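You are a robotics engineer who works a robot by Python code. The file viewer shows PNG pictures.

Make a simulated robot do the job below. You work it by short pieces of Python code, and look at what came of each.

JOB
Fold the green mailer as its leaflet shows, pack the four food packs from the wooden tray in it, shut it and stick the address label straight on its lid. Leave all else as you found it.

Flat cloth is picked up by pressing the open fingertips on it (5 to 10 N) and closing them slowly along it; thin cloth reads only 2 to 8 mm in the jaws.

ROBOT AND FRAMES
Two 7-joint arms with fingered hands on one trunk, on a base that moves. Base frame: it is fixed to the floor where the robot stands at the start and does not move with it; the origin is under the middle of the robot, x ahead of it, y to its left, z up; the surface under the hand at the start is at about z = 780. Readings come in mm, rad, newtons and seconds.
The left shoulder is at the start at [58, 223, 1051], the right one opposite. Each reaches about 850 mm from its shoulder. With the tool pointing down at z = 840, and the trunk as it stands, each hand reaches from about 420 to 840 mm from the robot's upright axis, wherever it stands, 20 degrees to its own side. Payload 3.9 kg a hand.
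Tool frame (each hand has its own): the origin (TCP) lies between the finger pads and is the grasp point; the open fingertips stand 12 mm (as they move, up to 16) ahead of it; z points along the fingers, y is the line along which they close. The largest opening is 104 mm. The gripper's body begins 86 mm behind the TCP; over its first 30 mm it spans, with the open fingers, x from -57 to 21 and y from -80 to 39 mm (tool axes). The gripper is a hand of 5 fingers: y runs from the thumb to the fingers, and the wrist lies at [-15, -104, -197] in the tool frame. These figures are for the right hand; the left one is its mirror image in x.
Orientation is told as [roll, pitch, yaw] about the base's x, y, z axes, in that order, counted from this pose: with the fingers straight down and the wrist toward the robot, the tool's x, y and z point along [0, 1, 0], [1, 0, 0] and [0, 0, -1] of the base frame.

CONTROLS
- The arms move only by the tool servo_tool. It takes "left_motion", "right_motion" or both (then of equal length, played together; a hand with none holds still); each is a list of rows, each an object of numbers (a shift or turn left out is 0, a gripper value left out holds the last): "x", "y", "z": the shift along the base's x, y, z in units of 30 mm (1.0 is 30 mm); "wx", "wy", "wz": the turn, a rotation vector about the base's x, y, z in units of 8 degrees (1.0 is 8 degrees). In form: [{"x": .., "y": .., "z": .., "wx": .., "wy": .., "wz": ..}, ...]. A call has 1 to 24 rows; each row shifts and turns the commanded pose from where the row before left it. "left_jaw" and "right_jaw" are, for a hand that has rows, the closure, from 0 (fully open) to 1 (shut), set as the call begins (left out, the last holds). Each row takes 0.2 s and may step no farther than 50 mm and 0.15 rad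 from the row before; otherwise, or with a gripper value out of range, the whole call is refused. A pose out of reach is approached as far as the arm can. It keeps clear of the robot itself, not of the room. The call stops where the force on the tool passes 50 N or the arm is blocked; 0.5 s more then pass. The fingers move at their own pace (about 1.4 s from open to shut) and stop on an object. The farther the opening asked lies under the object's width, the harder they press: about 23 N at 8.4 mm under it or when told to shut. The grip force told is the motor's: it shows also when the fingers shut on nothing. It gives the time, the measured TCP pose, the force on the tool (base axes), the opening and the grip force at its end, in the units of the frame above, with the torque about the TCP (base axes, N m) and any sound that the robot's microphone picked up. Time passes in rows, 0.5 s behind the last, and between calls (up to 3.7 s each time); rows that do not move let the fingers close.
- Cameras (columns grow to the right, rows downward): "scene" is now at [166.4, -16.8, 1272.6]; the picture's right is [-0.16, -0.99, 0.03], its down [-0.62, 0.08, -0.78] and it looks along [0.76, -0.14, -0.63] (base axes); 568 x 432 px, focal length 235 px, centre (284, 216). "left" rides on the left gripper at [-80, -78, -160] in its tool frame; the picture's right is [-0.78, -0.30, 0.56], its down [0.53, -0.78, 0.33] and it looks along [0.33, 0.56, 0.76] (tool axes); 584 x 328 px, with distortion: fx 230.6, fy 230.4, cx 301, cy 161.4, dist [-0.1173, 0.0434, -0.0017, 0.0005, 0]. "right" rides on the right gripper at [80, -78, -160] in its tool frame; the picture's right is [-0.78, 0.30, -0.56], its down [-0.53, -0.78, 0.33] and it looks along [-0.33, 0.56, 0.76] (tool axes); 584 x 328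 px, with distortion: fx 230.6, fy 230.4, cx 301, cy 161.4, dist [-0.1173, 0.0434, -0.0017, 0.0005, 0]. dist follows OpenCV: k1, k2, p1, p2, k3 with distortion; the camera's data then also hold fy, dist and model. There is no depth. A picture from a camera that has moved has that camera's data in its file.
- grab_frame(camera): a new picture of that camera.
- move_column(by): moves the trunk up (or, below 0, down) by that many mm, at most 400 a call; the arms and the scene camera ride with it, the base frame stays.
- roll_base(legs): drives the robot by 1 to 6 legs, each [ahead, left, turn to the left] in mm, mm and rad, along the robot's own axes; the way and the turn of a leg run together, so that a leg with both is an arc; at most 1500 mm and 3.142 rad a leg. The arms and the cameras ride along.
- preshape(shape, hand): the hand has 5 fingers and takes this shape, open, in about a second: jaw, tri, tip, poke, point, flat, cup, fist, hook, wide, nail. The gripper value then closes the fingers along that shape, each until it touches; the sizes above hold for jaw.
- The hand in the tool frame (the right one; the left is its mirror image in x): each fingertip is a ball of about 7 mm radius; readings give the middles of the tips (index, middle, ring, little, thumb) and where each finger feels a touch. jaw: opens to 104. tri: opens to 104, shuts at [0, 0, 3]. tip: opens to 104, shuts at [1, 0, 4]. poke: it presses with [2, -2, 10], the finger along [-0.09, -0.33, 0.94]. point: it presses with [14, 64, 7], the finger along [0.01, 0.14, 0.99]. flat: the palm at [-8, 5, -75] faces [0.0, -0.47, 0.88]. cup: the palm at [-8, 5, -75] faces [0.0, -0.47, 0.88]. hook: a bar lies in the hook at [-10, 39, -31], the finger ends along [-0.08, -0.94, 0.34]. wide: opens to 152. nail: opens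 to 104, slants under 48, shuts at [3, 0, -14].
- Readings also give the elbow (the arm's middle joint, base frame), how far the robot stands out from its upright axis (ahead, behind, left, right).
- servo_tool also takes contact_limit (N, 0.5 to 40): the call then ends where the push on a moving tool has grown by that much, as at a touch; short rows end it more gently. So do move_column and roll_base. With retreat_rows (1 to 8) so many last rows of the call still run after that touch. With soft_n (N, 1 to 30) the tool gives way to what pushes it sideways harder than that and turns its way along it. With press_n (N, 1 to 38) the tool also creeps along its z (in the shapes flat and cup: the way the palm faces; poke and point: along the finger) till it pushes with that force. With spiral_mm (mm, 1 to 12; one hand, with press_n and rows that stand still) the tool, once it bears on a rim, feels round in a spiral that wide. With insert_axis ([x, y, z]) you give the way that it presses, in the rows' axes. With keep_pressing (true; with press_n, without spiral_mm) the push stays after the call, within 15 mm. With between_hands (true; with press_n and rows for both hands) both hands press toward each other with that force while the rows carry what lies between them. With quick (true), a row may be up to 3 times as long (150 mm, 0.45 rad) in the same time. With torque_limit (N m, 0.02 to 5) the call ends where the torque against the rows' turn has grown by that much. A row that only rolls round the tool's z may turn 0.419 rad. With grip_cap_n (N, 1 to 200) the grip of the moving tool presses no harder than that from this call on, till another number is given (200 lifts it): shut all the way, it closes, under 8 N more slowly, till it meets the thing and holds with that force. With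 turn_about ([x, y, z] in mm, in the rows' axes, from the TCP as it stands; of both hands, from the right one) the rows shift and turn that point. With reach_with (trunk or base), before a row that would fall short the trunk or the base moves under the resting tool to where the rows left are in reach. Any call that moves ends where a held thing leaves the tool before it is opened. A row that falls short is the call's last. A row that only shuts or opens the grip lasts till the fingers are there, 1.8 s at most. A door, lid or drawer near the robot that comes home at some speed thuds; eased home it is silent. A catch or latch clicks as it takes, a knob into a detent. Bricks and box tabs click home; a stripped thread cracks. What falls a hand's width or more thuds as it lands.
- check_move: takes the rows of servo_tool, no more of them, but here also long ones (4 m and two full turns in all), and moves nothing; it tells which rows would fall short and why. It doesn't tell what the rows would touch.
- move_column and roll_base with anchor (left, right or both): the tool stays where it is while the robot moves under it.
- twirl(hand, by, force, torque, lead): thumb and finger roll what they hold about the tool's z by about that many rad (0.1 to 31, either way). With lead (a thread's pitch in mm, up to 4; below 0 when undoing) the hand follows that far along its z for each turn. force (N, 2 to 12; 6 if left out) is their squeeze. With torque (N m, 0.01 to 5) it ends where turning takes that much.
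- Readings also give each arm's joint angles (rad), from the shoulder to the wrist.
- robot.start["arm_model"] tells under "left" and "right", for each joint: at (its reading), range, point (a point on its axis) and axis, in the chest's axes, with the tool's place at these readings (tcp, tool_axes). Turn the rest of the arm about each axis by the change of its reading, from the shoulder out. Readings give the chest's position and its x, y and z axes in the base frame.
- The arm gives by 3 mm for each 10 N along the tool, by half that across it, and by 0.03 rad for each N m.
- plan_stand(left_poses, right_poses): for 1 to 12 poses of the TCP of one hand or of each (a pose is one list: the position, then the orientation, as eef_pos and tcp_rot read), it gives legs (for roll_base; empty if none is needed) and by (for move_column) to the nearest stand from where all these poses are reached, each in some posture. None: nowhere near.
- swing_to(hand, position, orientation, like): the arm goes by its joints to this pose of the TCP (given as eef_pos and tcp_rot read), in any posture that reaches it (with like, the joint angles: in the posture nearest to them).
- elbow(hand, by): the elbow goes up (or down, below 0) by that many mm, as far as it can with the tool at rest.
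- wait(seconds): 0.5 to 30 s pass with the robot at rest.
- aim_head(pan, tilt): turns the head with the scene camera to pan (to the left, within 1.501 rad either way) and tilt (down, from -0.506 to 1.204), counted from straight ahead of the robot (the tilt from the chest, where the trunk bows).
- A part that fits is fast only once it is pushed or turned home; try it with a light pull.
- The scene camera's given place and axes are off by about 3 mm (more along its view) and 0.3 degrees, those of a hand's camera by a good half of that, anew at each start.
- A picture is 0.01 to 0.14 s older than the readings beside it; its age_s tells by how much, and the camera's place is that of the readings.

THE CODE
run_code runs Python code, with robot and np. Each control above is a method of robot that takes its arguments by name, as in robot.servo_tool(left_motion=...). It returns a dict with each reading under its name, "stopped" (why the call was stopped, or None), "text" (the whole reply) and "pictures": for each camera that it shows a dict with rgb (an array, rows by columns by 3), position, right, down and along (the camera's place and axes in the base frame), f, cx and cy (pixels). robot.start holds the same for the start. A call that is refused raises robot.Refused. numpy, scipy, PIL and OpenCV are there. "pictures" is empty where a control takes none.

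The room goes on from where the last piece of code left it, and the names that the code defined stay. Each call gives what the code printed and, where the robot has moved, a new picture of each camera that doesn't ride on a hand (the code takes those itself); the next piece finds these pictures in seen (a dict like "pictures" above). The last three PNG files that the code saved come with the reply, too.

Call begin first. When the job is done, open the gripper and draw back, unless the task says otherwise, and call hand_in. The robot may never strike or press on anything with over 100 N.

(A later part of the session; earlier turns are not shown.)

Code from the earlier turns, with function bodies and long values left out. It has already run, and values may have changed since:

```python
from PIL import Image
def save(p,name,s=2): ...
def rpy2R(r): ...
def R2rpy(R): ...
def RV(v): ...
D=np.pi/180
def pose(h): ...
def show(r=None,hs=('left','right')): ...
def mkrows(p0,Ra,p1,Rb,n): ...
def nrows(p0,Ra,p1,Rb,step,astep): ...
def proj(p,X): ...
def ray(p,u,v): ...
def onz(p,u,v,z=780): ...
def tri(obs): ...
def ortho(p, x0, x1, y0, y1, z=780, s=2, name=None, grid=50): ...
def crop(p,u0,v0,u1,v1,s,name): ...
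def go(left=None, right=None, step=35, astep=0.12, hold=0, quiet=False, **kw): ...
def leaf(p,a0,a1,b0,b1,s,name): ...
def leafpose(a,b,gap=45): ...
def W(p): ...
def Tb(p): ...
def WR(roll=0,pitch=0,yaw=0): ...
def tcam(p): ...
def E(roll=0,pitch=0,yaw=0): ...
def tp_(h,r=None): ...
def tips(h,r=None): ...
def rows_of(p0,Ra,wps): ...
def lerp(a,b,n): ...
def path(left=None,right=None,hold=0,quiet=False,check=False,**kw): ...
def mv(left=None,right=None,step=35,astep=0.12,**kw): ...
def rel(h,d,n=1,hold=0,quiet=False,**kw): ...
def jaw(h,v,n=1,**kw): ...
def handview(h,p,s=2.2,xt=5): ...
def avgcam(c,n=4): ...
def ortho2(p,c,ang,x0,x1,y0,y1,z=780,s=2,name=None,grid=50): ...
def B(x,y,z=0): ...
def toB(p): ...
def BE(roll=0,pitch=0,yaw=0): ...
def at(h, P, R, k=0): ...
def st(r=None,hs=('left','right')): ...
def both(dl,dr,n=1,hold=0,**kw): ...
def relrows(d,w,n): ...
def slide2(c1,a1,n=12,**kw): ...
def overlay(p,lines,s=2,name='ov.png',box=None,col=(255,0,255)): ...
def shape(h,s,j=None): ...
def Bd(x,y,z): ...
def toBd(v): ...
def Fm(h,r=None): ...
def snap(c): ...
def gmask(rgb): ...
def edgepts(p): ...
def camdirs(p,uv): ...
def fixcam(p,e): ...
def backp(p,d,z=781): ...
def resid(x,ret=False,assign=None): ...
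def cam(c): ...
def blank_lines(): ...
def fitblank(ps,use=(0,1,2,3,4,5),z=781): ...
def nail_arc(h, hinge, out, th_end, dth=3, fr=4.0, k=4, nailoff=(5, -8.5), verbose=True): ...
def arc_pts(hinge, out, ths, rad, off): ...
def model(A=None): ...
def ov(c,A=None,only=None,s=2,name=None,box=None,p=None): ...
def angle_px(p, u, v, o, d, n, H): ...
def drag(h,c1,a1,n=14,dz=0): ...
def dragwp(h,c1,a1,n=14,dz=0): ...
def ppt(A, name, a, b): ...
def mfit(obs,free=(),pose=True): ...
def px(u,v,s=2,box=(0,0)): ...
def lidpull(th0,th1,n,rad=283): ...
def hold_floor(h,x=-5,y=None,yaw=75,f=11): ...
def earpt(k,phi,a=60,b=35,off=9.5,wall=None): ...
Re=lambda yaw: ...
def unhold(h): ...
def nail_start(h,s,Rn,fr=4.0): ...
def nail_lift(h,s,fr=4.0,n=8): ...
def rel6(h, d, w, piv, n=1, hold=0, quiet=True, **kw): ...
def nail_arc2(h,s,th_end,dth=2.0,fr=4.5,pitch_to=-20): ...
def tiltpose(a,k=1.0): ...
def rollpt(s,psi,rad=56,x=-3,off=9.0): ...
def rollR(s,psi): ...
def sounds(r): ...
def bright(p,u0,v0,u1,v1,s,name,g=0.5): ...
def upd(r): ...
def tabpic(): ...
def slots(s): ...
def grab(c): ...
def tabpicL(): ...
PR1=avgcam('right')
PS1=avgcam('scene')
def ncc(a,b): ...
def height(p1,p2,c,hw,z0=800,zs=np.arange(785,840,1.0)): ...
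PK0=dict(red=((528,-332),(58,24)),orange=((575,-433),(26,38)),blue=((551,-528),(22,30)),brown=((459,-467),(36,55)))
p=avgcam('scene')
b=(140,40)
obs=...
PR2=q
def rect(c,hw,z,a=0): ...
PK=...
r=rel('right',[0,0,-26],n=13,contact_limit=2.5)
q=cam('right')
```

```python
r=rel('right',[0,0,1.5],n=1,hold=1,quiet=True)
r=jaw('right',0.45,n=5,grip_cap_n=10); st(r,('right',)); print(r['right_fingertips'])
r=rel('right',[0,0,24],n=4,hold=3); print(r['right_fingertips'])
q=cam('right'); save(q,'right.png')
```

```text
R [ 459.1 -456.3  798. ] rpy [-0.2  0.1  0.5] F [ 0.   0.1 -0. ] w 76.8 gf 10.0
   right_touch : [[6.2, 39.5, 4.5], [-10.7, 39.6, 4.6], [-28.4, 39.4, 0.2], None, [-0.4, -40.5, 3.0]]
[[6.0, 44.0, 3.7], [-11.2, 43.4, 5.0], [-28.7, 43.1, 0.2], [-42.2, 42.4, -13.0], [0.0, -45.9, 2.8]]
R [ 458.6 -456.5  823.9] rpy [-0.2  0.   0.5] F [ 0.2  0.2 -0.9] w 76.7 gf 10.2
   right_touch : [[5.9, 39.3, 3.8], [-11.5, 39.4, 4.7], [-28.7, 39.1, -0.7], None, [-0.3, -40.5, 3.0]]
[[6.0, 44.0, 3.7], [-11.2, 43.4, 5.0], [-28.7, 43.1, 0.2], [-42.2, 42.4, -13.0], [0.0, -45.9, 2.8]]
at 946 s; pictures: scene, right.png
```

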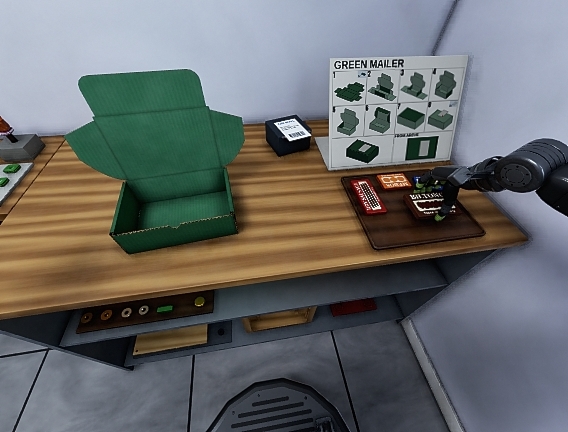

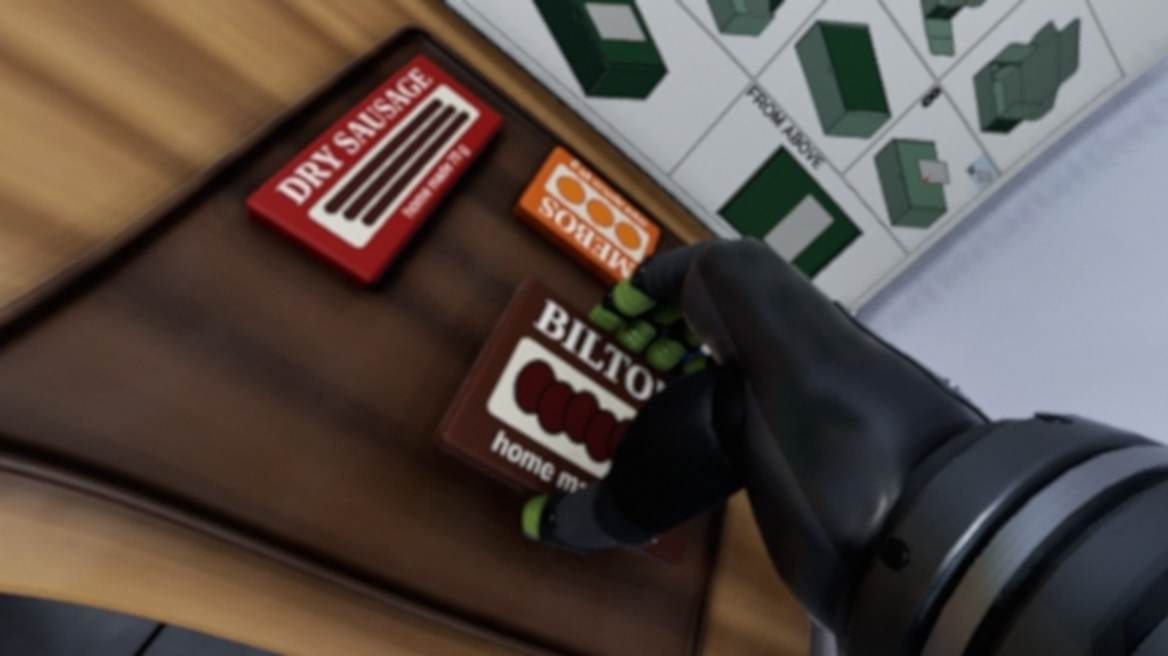

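```python
r=mv(right=([458,-456,915],E()),quiet=True)
r=mv(right=(B(-25,52,135),BE(0,0,0)),step=30,hold=1)
r=mv(right=(B(0,52,110),BE(0,0,0)),step=15,hold=2)
print(toB(tp_('right')[0]))
q=ov('right',only=('base','front','back','il','ir','lid'))
```

```text
R [501.9 211.8 915.4] rpy [ 0.5 -0.4  4.9] F [ 0.1 -0.7 -1. ] w 77.3 gf 9.6
   right_touch : [[7.2, 40.2, 5.3], [-11.0, 39.9, 3.7], [-26.4, 39.7, 0.1], None, [-0.1, -39.7, 2.9]]
R [525.  213.8 888.8] rpy [-0.2 -0.1  5.6] F [ 0.1  0.1 -1.1] w 77.0 gf 10.3
   right_touch : [[7.3, 40.3, 4.9], [-10.9, 39.4, 4.5], [-27.3, 39.4, -0.5], None, [0.2, -40.6, 2.4]]
[  0.02  52.45 108.8 ]
at 955 s; pictures: scene, right.png
```

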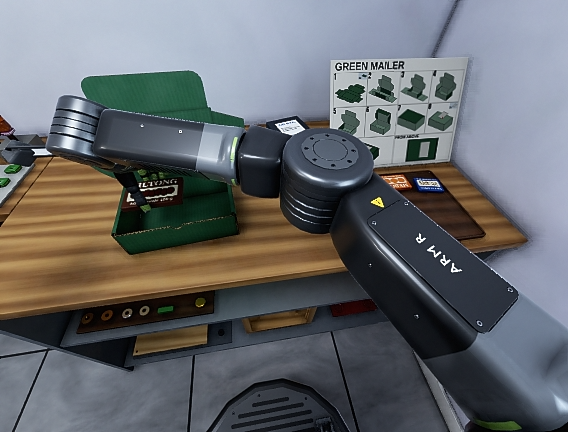

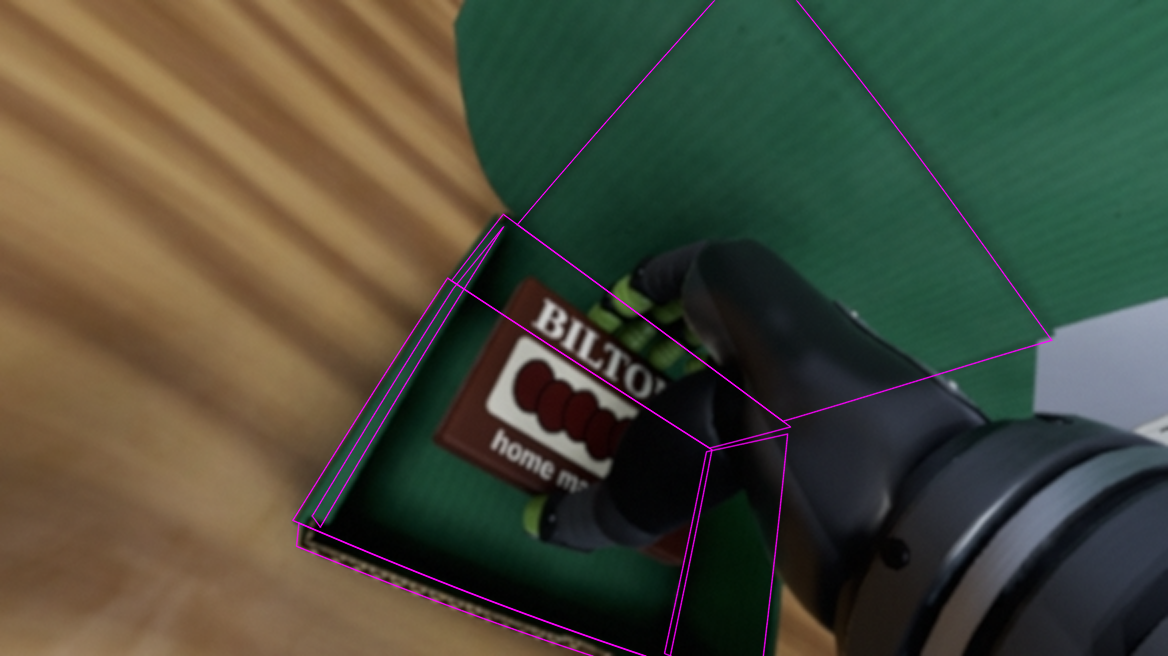

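```python
r=mv(right=(B(0,52,24),BE(0,0,0)),step=8,contact_limit=3)
if not r['stopped']: r=rel('right',[0,0,-14],n=7,contact_limit=2.5)
print(toB(tp_('right')[0]))
q=ov('right',only=('base','front','back','il','ir','lid'))
```

```text
R [524.4 213.9 804. ] rpy [-0.1  0.5  5.5] F [-0.7 -0.7 -1.1] w 77.8 gf 10.4
   right_touch : [[6.3, 39.8, 4.2], [-11.3, 39.0, 3.8], [-28.0, 39.5, -0.3], None, [0.3, -39.4, 1.5]]
STOPPED: stopped in row 7 (right hand): the force on the tool changed by as much as was asked; the commanded pose now l
R [526.2 212.9 795.8] rpy [-0.1  0.4  5.5] F [-0.1  1.1 -0.8] w 78.2 gf 10.5
   right_touch : [[6.2, 39.1, 4.1], [-11.3, 39.4, 3.4], [-27.5, 39.3, -0.2], None, [-1.2, -39.7, 1.6]]
[ 1.116 51.46  15.8  ]
at 961 s; pictures: scene, right.png
```

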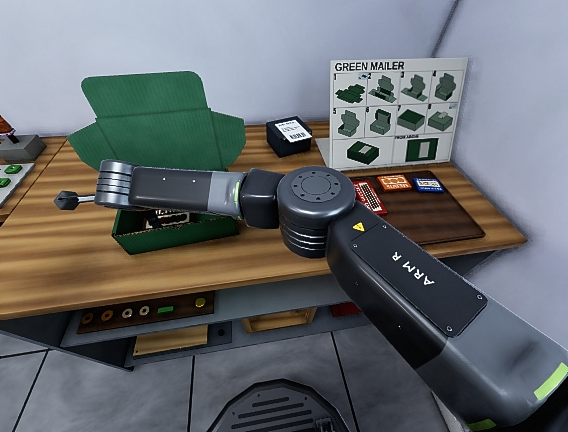

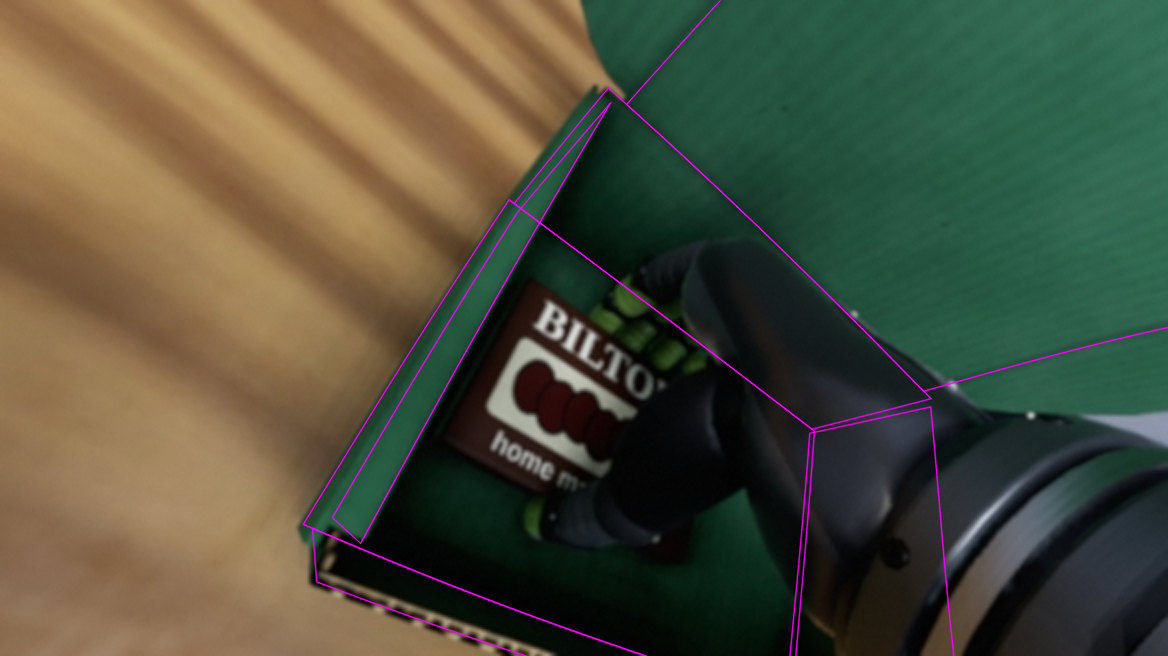

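```python
r=rel('right',[0,0,-1.5],n=1,hold=2)
r=jaw('right',0.13,n=4); st(r,('right',))
r=mv(right=(B(0,52,125),BE(0,0,0)),step=15,hold=1)
q=ov('right',only=('base','front','back','il','ir','lid'),name='a.png')
r=mv(right=(B(-40,30,140),BE(0,0,0)),quiet=True)
r=mv(right=([490,-380,920],E()),quiet=True)
r=mv(right=([570,-423,850],E()),right_jaw=0.27,hold=3)
print(r['right_fingertips'])
q=avgcam('right'); overlay(q,[rect(*v) for v in PK.values()],2,'right.png',None)
```

```text
R [526.  212.5 795.4] rpy [-0.2  0.3  5.5] F [0.  0.7 0.9] w 78.2 gf 10.2
   right_touch : [[6.3, 40.1, 3.9], [-11.8, 38.9, 3.3], [-26.5, 39.4, -0.2], None, [-0.7, -39.2, 1.9]]
R [526.  212.  794.7] rpy [-0.2  0.2  5.5] F [-0.3  0.1  1.8] w 91.8 gf 0.0
   right_touch : [None, [-7.6, 56.0, 12.4], None, None, None]
R [525.1 213.7 905.3] rpy [ 0.2 -0.2  5.5] F [0.7 0.4 0.3] w 90.6 gf 0.0
R [ 570.1 -422.   849.8] rpy [-0.4  0.4 -0.2] F [ 0.3 -0.1 -0.3] w 77.4 gf 0.1
[[6.2, 45.1, 4.0], [-10.7, 45.4, 4.4], [-26.7, 46.0, -0.9], [-43.0, 46.3, -14.0], [0.0, -45.2, 2.9]]
at 973 s; pictures: scene, a.png, right.png
```

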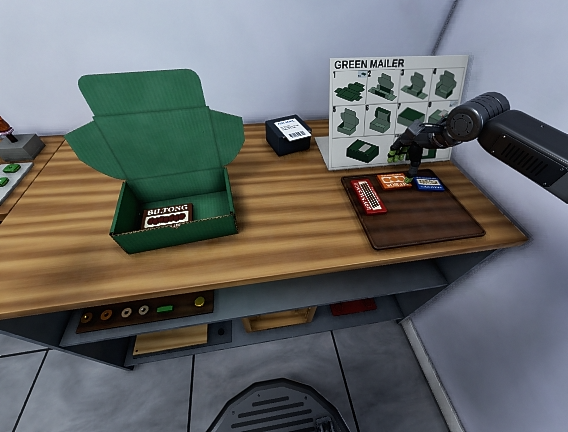

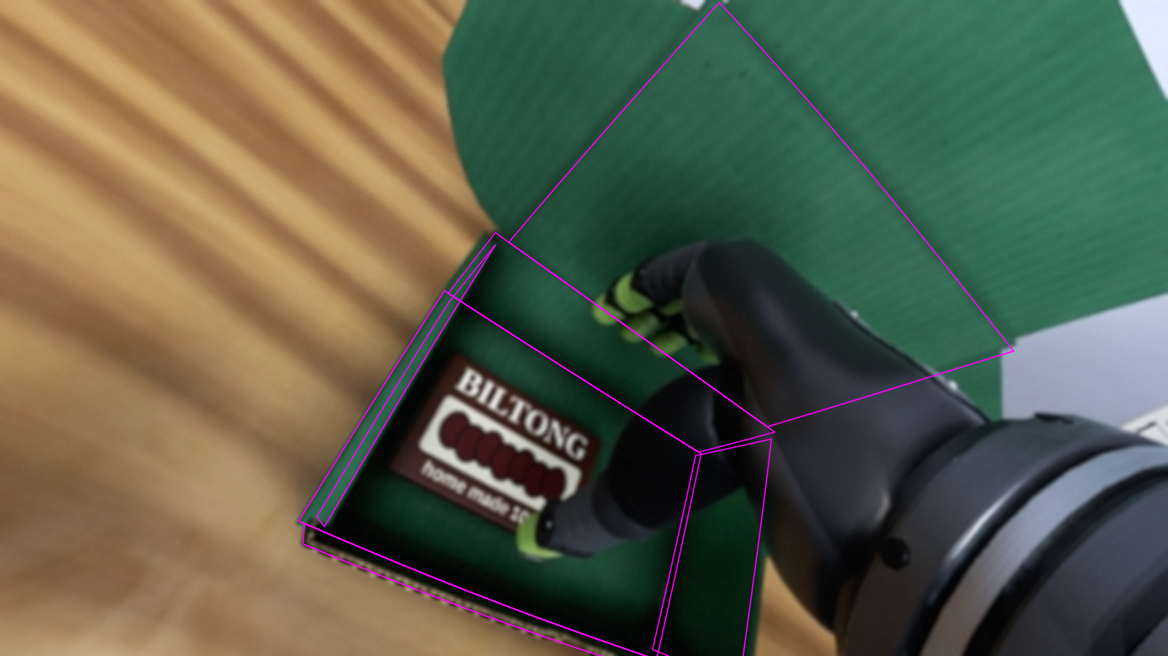

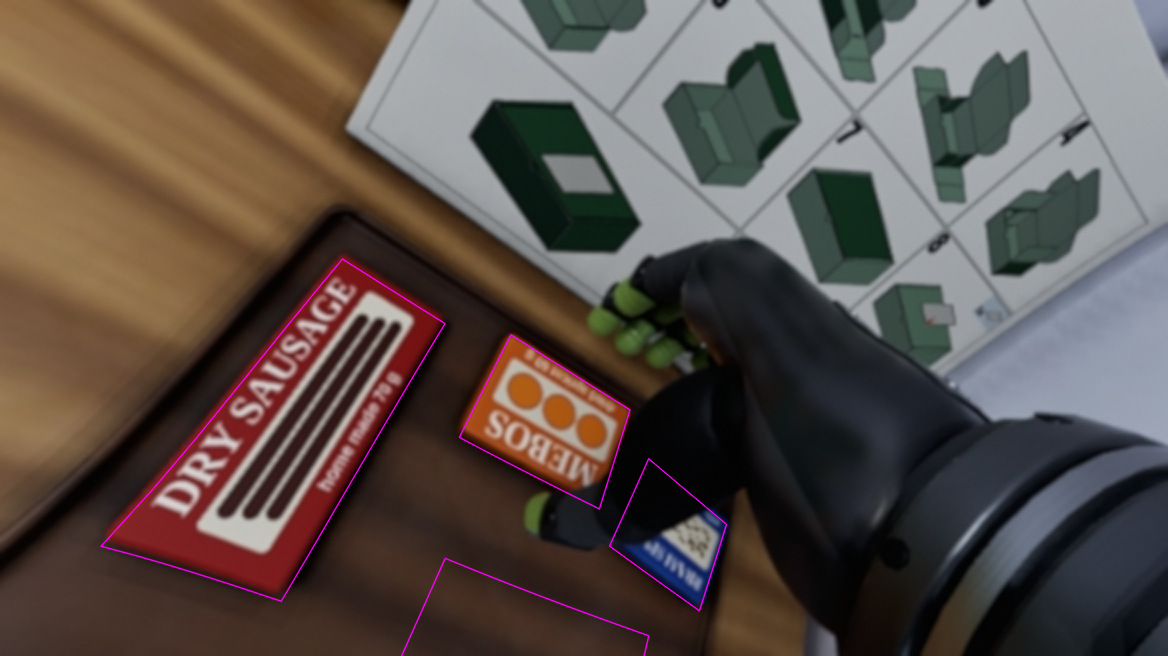

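```python
PR3=q
for k in ('red','orange'): print(k,height(PR1,PR3,*PK0[k]),height(PS1,PR3,*PK0[k]))
im1=ortho(PR3,500,660,-590,-270,z=797,s=3); im2=ortho(PR1,500,660,-590,-270,z=797,s=3)
im=np.clip(np.vstack([im1,im2]).astype(float)**0.7*5.6,0,255).astype(np.uint8); Image.fromarray(im).save('o.png')
```

```text
red (np.float32(0.9204893), np.float64(794.0), np.float64(531.813500813221), np.float64(-330.8143447099805), np.float32(0.9204893), (np.int64(4), np.int64(4))) (np.float32(0.7866549), np.float64(798.0), np.float64(529.8370808791149), np.float64(-333.3311733580364), np.float32(0.7866549), (np.int64(4), np.int64(4)))
orange (np.float32(0.836442), np.float64(794.0), np.float64(579.792214128586), np.float64(-433.91753715363717), np.float32(0.8989196), (np.int64(3), np.int64(5))) (np.float32(0.70468885), np.float64(795.0), np.float64(580.1057729365344), np.float64(-437.43048966346294), np.float32(0.7190509), (np.int64(4), np.int64(3)))
at 973 s; pictures: o.png
```

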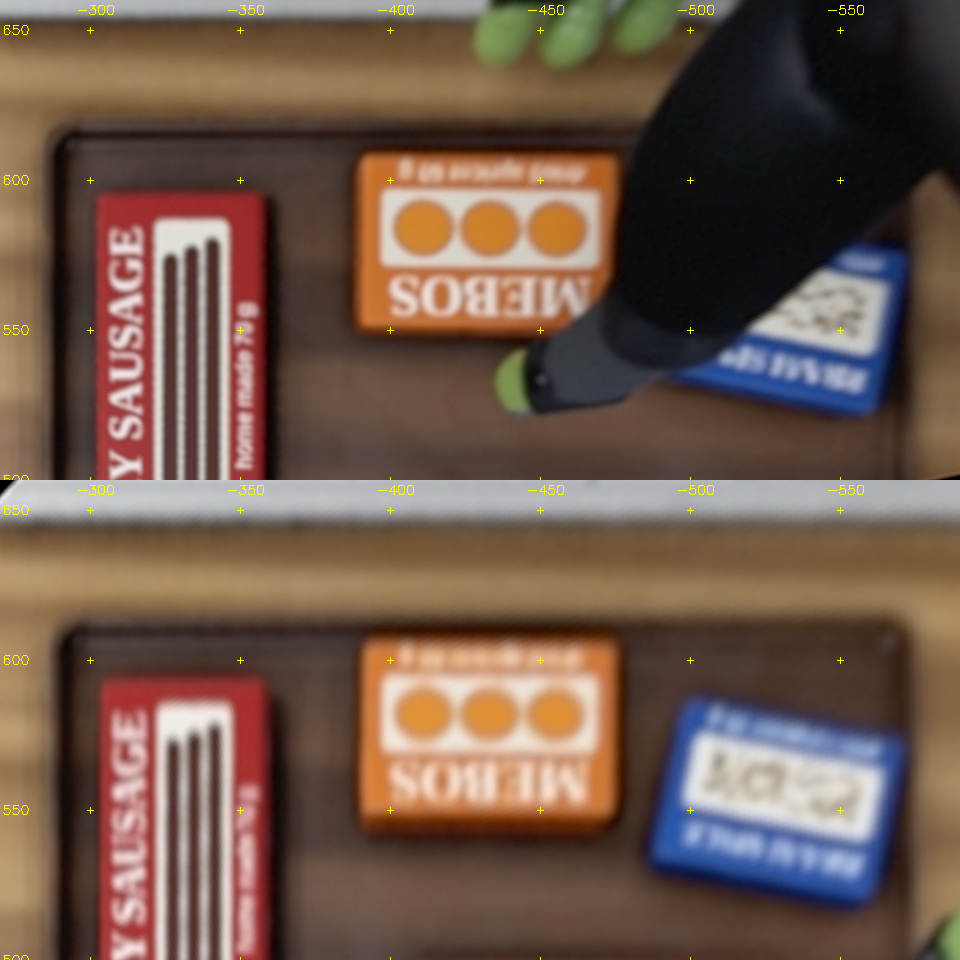

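```python
r=mv(right=([575,-424,816],E()),hold=2,quiet=True)
r=mv(right=([575,-424,814],E()),hold=2)
r=rel('right',[0,0,-20],n=10,contact_limit=2.5)
print(np.round(tips('right'),1))
q=cam('right'); crop(q,200,100,400,300,5,'right.png')
```

```text
R [ 575.6 -424.4  813.1] rpy [0.2 0.1 0.2] F [ 0.2  0.2 -0.2] w 77.5 gf 0.0
STOPPED: stopped in row 7 (right hand): the force on the tool changed by as much as was asked; the commanded pose now l
R [ 576.8 -424.3  803.8] rpy [ 0.  -0.1  0.4] F [-0.5 -0.3  1.2] w 77.4 gf 0.1
   right_touch : [None, [-7.5, 45.6, 11.6], None, None, None]
[[ 621.8 -417.8  799.8]
 [ 622.2 -434.7  799.4]
 [ 623.  -450.7  804.7]
 [ 623.4 -467.   817.8]
 [ 531.6 -424.6  800.9]]
at 976 s; pictures: scene, right.png
```

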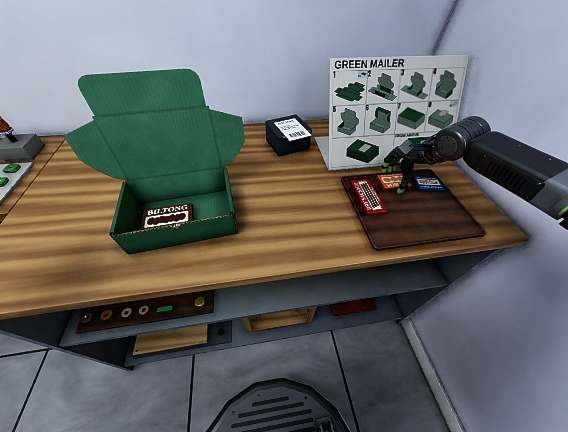

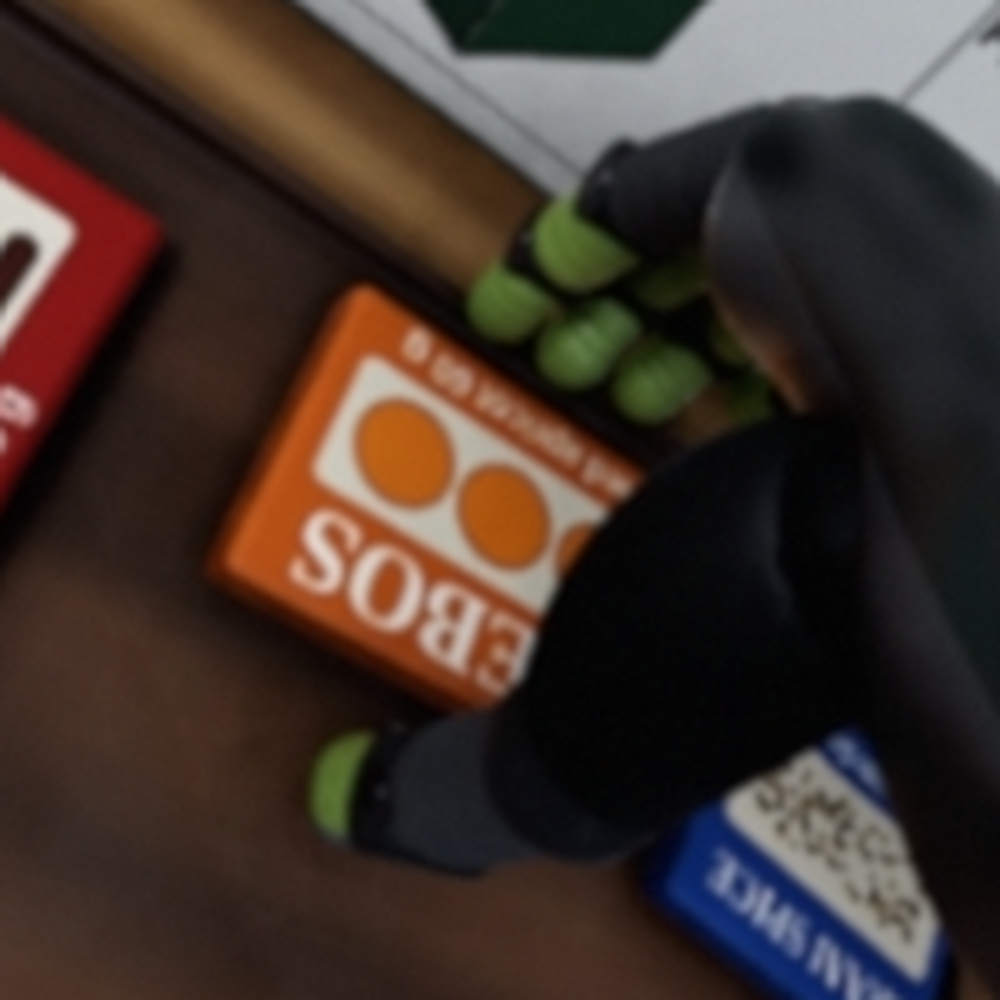

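```python
r=rel('right',[-1,0,0.5],n=1,quiet=True)
r=rel('right',[-9,0,0],n=3,hold=1)
r=rel('right',[-10,0,-3.5],n=3,hold=1)
r=rel('right',[0,0,-6],n=4,contact_limit=2.5)
print(np.round(tips('right'),1))
q=cam('right'); crop(q,200,100,400,300,5,'right.png')
ortho(q,500,660,-590,-270,z=797,s=3,name='o.png')
```

```text
R [ 566.8 -424.7  803.9] rpy [0.  0.  0.4] F [-0.1  0.7 -0.1] w 77.9 gf 0.1
R [ 557.1 -424.8  800.6] rpy [0.  0.  0.4] F [ 0.1 -0.4  0.7] w 77.9 gf 0.0
STOPPED: stopped in row 4 (right hand): the force on the tool changed by as much as was asked; the commanded pose now l
R [ 554.8 -423.8  797.9] rpy [ 0.  -0.1  0.4] F [ 1.1 -0.6  1.3] w 77.9 gf 0.1
   right_touch : [None, [-7.4, 44.8, 10.9], None, None, None]
[[ 599.9 -417.3  793.9]
 [ 600.4 -434.2  794.2]
 [ 601.  -450.2  798.8]
 [ 601.4 -466.5  811.9]
 [ 509.6 -424.2  795. ]]
at 980 s; pictures: scene, right.png, o.png
```

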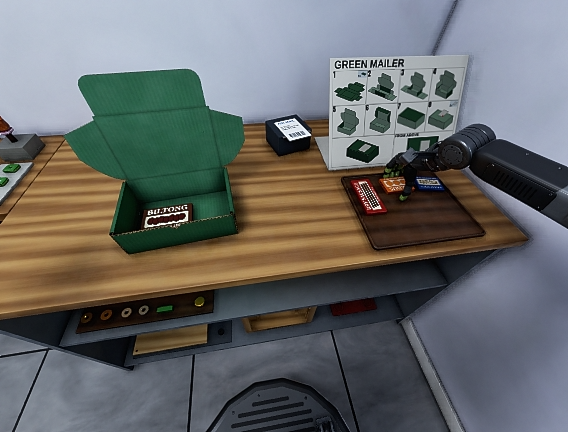

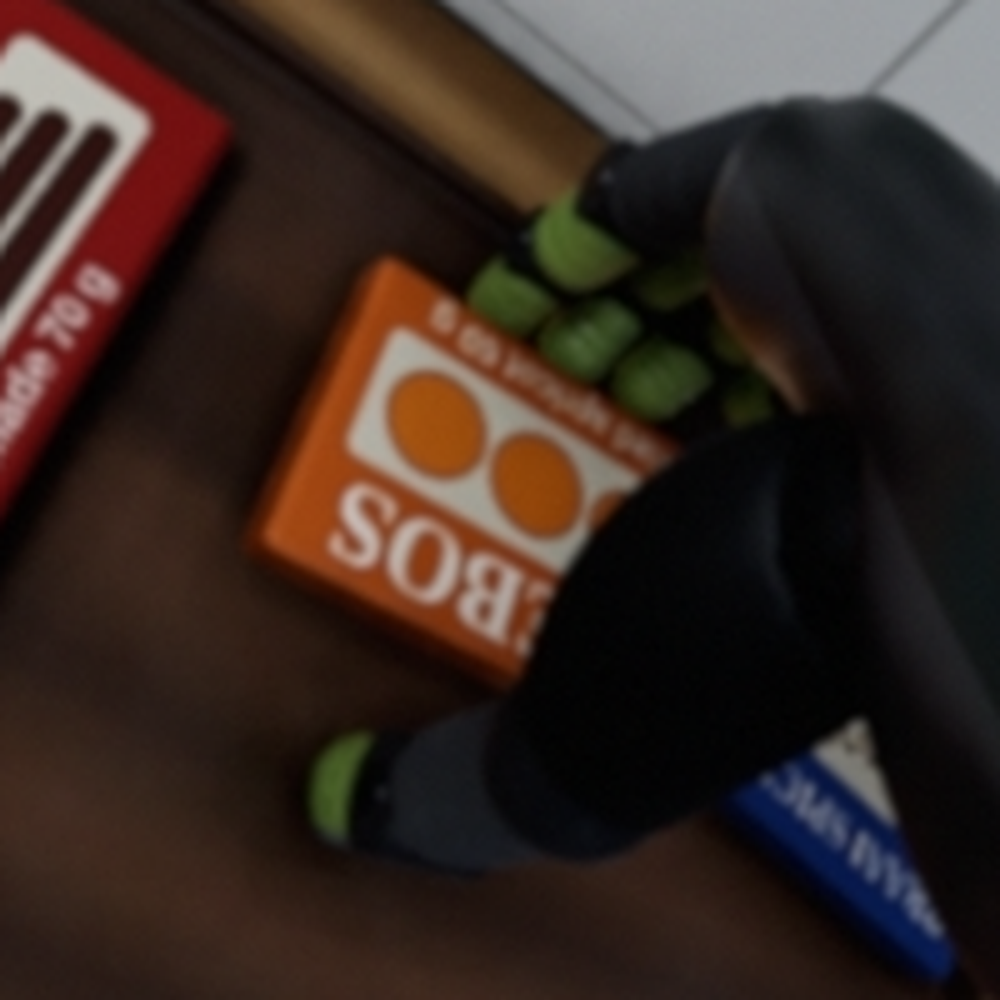

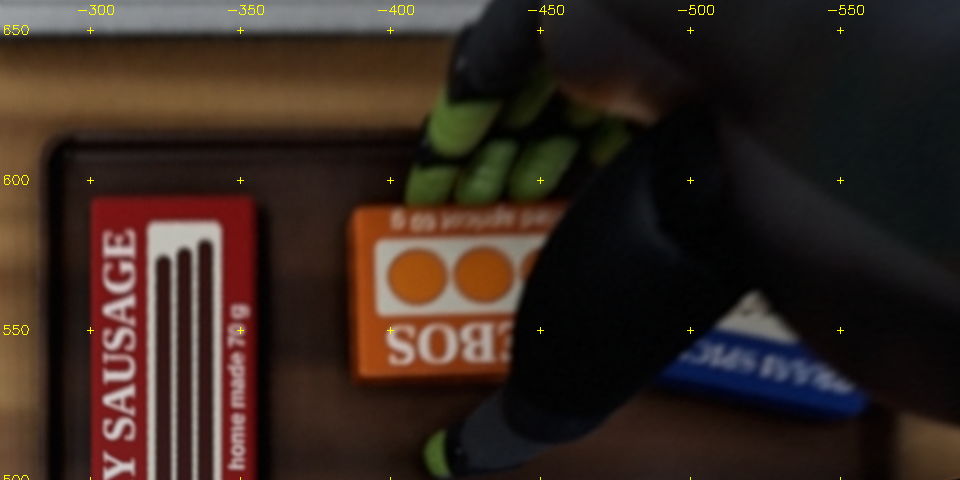

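```python
r=rel('right',[3,0,1.2],n=1,hold=1,quiet=True)
r=jaw('right',0.65,n=6,grip_cap_n=9); st(r,('right',))
r=rel('right',[0,0,24],n=4,hold=2)
assert r['right_width']>50 and r['right_finger_force']>5
q=cam('right'); crop(q,200,100,400,300,4,'a.png')
r=mv(right=([500,-400,915],E()),quiet=True)
r=mv(right=(B(-25,50,135),BE(0,0,0)),step=30,hold=1,quiet=True)
r=mv(right=(B(1,50,100),BE(0,0,0)),step=15,hold=2)
q=ov('right',only=('base','front','back','il','ir','lid'))
```

```text
R [ 558.3 -423.4  799.4] rpy [0.1 0.1 0.2] F [-0.1  0.1  0.1] w 51.5 gf 8.7
   right_touch : [[5.5, 27.3, 3.7], [-11.1, 27.4, 4.5], [-28.1, 27.6, 1.8], None, [0.0, -31.2, 3.3]]
R [ 558.6 -425.2  823. ] rpy [0.1 0.1 0.2] F [ 0.1 -0.2 -0.6] w 51.5 gf 9.2
   right_touch : [[6.3, 26.8, 3.9], [-10.7, 27.2, 3.4], [-27.5, 26.8, 1.5], None, [-0.4, -31.4, 3.3]]
R [526.9 211.5 881.9] rpy [0.  0.  5.6] F [ 0.6  0.4 -0.8] w 51.1 gf 9.5
   right_touch : [[4.7, 26.9, 3.8], [-10.9, 27.3, 3.3], [-28.3, 26.5, 0.8], None, [-0.3, -31.3, 2.3]]
at 992 s; pictures: scene, a.png, right.png
```

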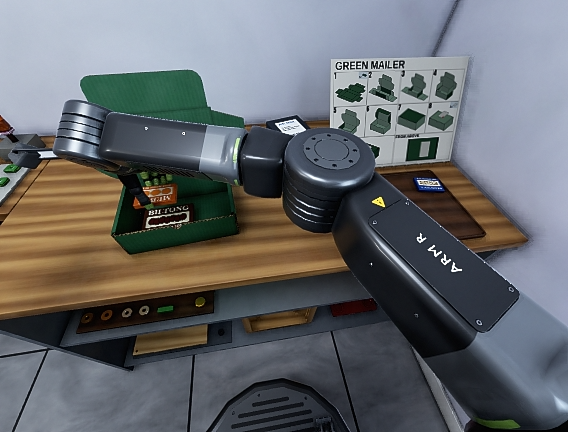

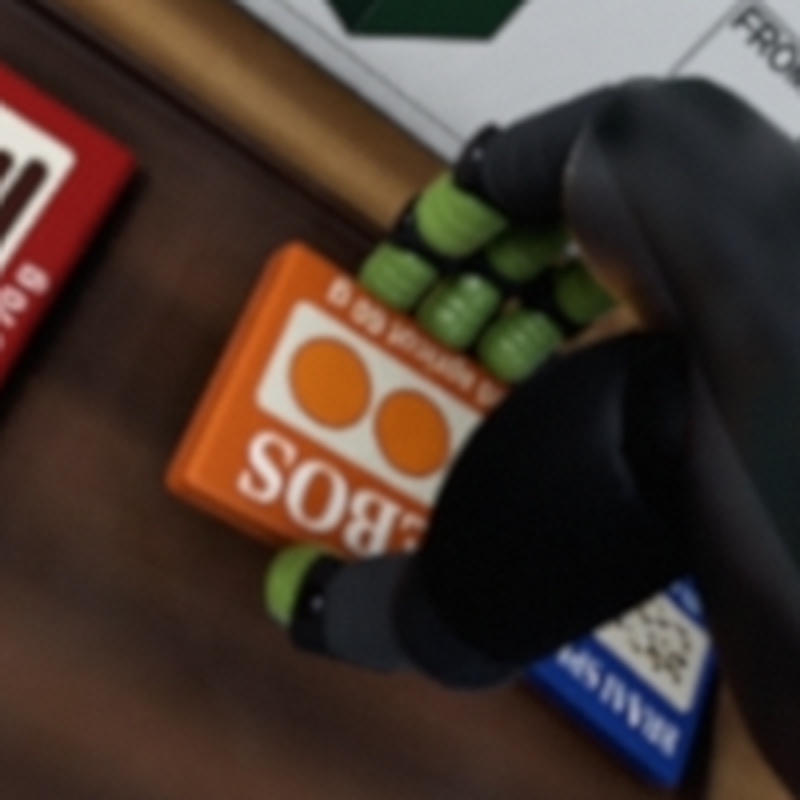

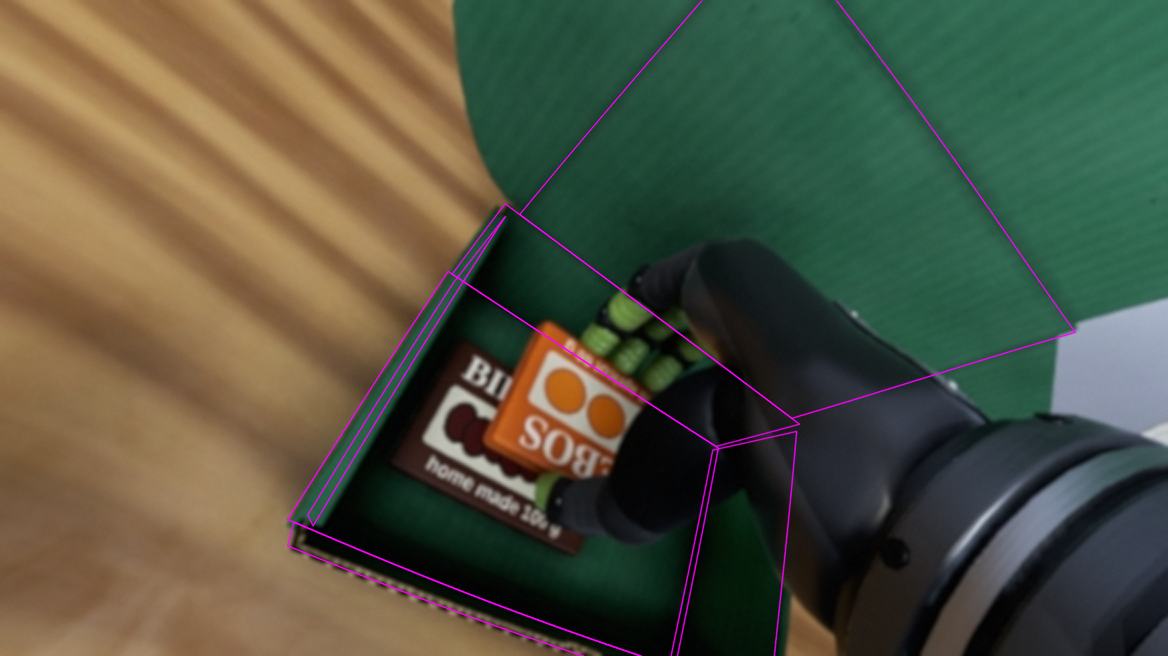

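```python
r=mv(right=(B(1,50,36),BE(0,0,0)),step=10,hold=1,quiet=True)
r=rel('right',[0,0,-16],n=8,contact_limit=2.5); print(toB(tp_('right')[0]))
r=rel('right',[0,0,-0.7],n=1,hold=1,quiet=True)
r=jaw('right',0.12,n=6); st(r,('right',))
q=ov('right',only=('base','front','back','il','ir','lid'))
```

```text
STOPPED: stopped in row 6 (right hand): the force on the tool changed by as much as was asked; the commanded pose now l
R [525.3 209.5 810.1] rpy [-0.5  0.1  5.5] F [ 0.5  0.4 -0.3] w 51.6 gf 8.6
   right_touch : [[5.1, 27.2, 3.9], [-10.6, 26.7, 3.9], [-27.6, 26.8, 1.0], None, [-1.2, -31.0, 3.1]]
[-0.143 48.145 30.1  ]
R [524.9 209.9 809.2] rpy [-0.5  0.1  5.5] F [0.1 0.1 0.3] w 92.8 gf 0.1
at 999 s; pictures: scene, right.png
```

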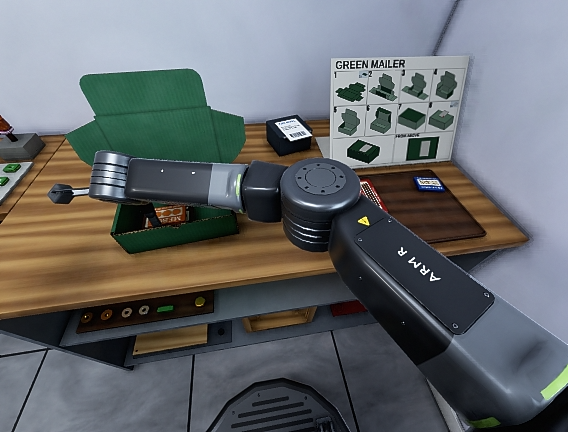

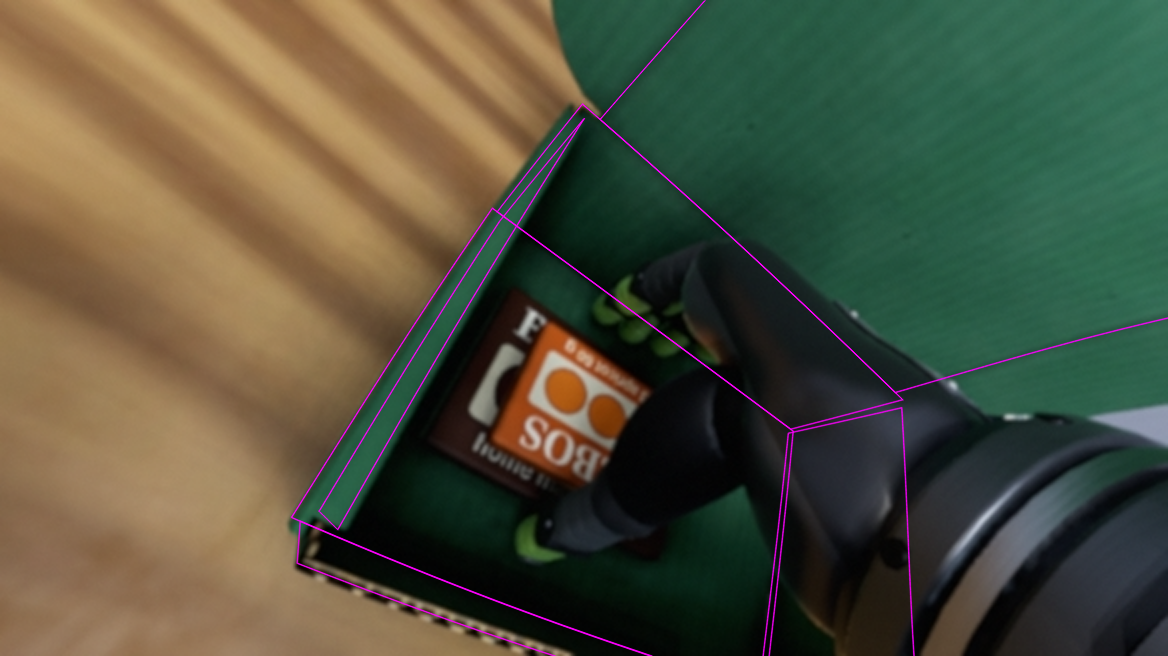

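```python
r=mv(right=(B(1,49,16.5),BE(0,0,0)),step=3,contact_limit=3); print(toB(tp_('right')[0]))
r=jaw('right',0.45,n=5,grip_cap_n=10); st(r,('right',))
assert r['right_width']>70
r=rel('right',[0,0,4],n=2,quiet=True)
r=mv(right=(B(3,9,20.5),BE(0,0,0)),step=6,hold=1)
r=rel('right',[0,0,-7],n=4,contact_limit=3); print(toB(tp_('right')[0]))
r=jaw('right',0.13,n=4)
r=mv(right=(B(2,9,130),BE(0,0,0)),step=15,hold=1)
q=ov('right',only=('base','front','back','il','ir','lid'),name='a.png')
```

```text
R [526.5 210.6 795.9] rpy [-0.1  0.2  5.6] F [-0.7  0.3  0. ] w 92.8 gf 0.0
[ 1.196 49.153 15.9  ]
R [526.5 210.6 795.8] rpy [-0.1  0.2  5.6] F [-0.2  0.   0.2] w 76.5 gf 10.3
   right_touch : [[5.5, 39.7, 4.1], [-11.5, 38.7, 4.3], [-26.3, 37.2, 0.1], None, [0.1, -41.7, 3.5]]
R [531.6 170.4 800.3] rpy [0.  0.1 4.9] F [-0.6 -0.2 -1.6] w 78.5 gf 10.1
   right_touch : [[6.1, 38.7, 4.1], [-10.9, 39.2, 3.7], [-27.2, 38.1, 0.2], None, [0.4, -41.4, 1.4]]
STOPPED: stopped in row 4 (right hand): the force on the tool changed by as much as was asked; the commanded pose now l
R [531.1 171.  795.9] rpy [0.  0.1 4.9] F [ 0.4  0.7 -0.5] w 76.9 gf 9.6
   right_touch : [[6.0, 39.3, 3.8], [-11.2, 38.5, 5.2], [-27.7, 37.9, 0.1], None, [-0.8, -41.3, 2.7]]
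[ 2.054  9.223 15.9  ]
R [530.7 171.4 911.5] rpy [-0.2 -0.3  5.6] F [ 0.3 -0.3 -0.1] w 90.8 gf 0.0
at 1010 s; pictures: scene, a.png
```

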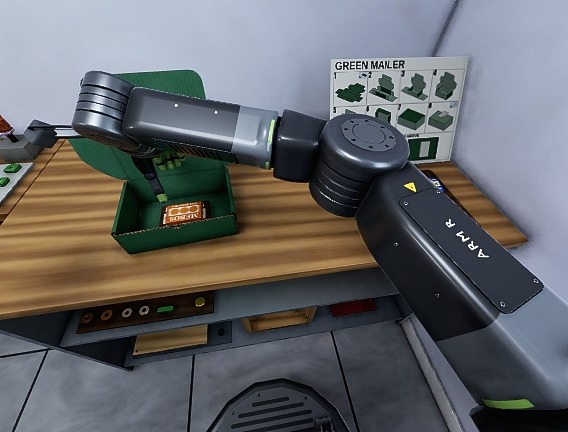

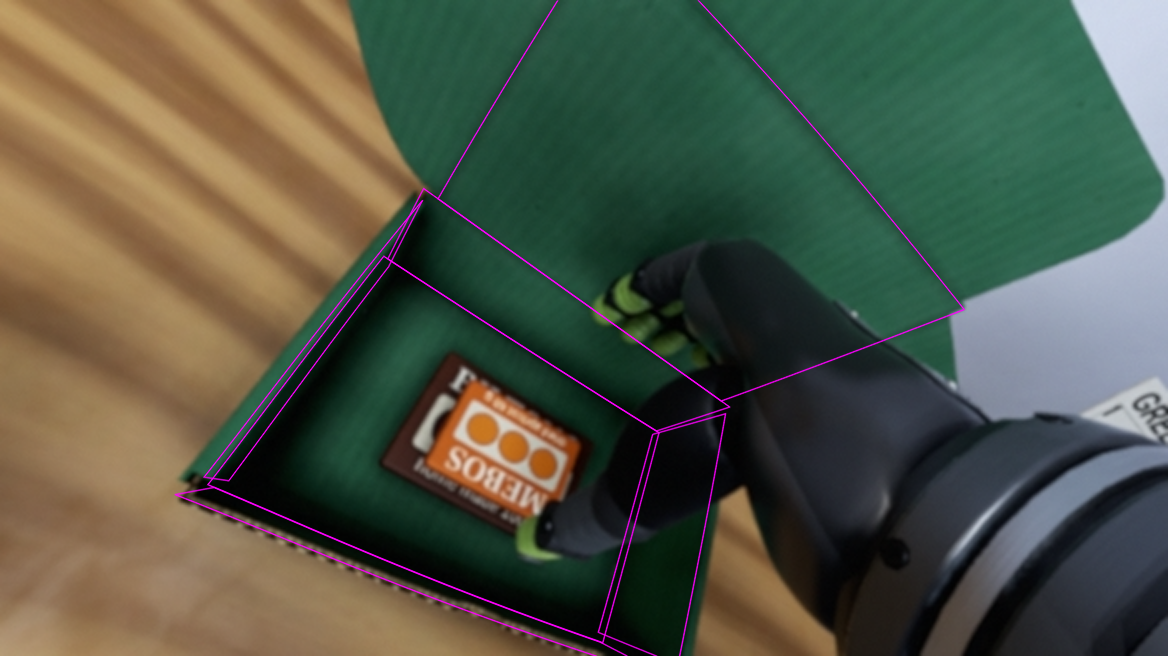

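```python
r=mv(right=(B(-40,0,140),BE(0,0,0)),quiet=True)
path(right=[([500,-200,920],E(0,0,40)),([521,-334,880],E(0,0,90)),([521,-334,798],E(0,0,90))],check=True)
r=mv(right=([500,-200,920],E(0,0,40)),quiet=True)
r=mv(right=([521,-334,850],E(0,0,90)),right_jaw=0.31,hold=3)
print(Tb(r['right_elbow']),r['right_fingertips'])
q=avgcam('right'); PK['red']=((530.5,-330),(64,27.5),796,0); overlay(q,[rect(*PK[k]) for k in ('red','blue')],2,'right.png',None)
```

```text
every row is in reach
right fingertips at the last pose, as now bent (base frame): [[346.0, -472.0, 794.0], [362.0, -479.0, 794.0], [378.0, -485.0, 798.0], [389.0, -495.0, 813.0], [307.0, -570.0, 795.0]]
R [ 520.7 -336.1  849.5] rpy [ 0.2 -0.3 90.1] F [ 0.1 -0.4 -0.2] w 70.8 gf 0.0
[ 234.488 -456.248 1018.   ] [[6.3, 43.2, 3.5], [-10.7, 42.3, 4.2], [-27.5, 44.3, 0.5], [-43.1, 44.7, -13.4], [0.0, -43.1, 2.7]]
at 1016 s; pictures: scene, right.png
```

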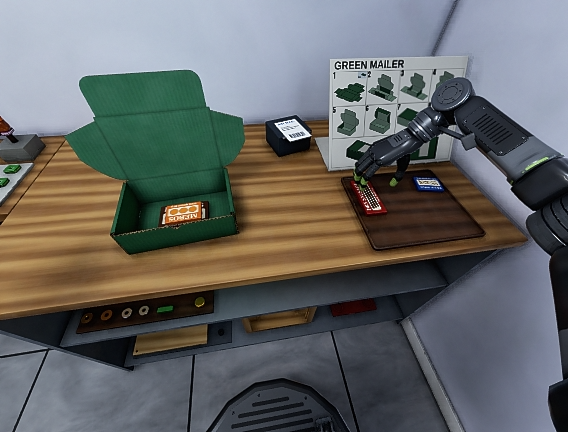

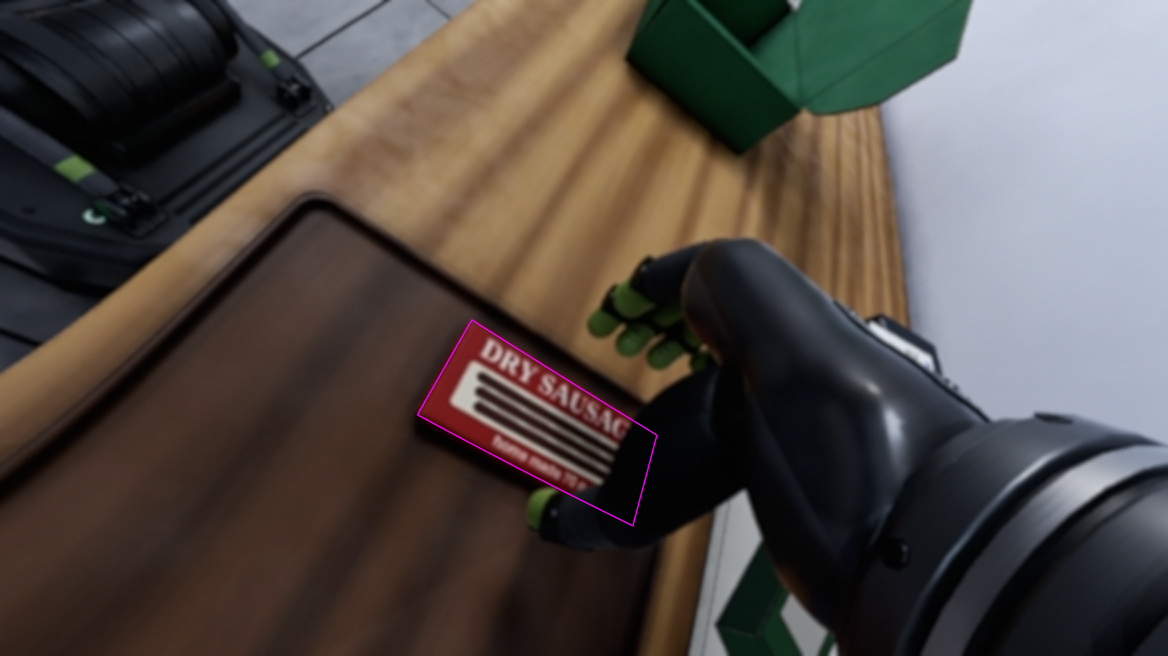

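```python
r=mv(right=([521,-334,816],E(0,0,90)),hold=2,quiet=True)
r=mv(right=([521,-334,814],E(0,0,90)),hold=2)
r=rel('right',[0,0,-18],n=9,contact_limit=2.5)
print(np.round(tips('right'),1))
q=cam('right'); crop(q,180,100,400,300,4,'a.png')
z=tp_('right')[0][2]
if z<805.5:
    r=rel('right',[0,-1,0.6],n=1,quiet=True)
    r=rel('right',[0,-7,0],n=3,hold=1)
    r=rel('right',[0,-8,min(0,800.5-z)],n=3,hold=1)
    r=rel('right',[0,0,-6],n=4,contact_limit=2.5)
    print(np.round(tips('right'),1))
    q=cam('right'); crop(q,180,100,400,300,4,'b.png')
```

```text
R [ 519.5 -333.   814.8] rpy [-0.1  0.5 89.6] F [ 0.4  0.4 -0.1] w 70.8 gf 0.0
STOPPED: stopped in row 8 (right hand): the force on the tool changed by as much as was asked; the commanded pose now l
R [ 520.8 -331.7  804.1] rpy [ 0.1  0.3 89.6] F [0.5 0.6 0.8] w 70.8 gf 0.2
   right_touch : [[9.3, 47.0, 11.8], None, None, None, None]
[[ 514.7 -288.5  800.3]
 [ 531.7 -289.5  799.6]
 [ 548.6 -287.6  803.3]
 [ 564.2 -287.2  817.2]
 [ 520.5 -374.8  801.7]]
R [ 520.3 -339.1  804.8] rpy [ 0.   0.4 89.6] F [-0.   0.5  0.6] w 69.1 gf 0.2
R [ 518.9 -349.1  801.1] rpy [-0.1  0.4 89.6] F [ 0.4 -0.1 -0.2] w 69.1 gf 0.1
STOPPED: stopped in row 4 (right hand): the force on the tool changed by as much as was asked; the commanded pose now l
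R [ 521.1 -349.2  798.2] rpy [-0.1  0.3 89.6] F [ 0.4 -0.6  1. ] w 69.1 gf 0.1
   right_touch : [None, [-7.4, 43.5, 11.6], None, None, None]
[[ 514.7 -306.6  794.2]
 [ 532.1 -307.   793.8]
 [ 548.9 -305.1  797.5]
 [ 564.5 -304.7  811.5]
 [ 520.8 -392.3  795.7]]
at 1024 s; pictures: scene, a.png, b.png
```

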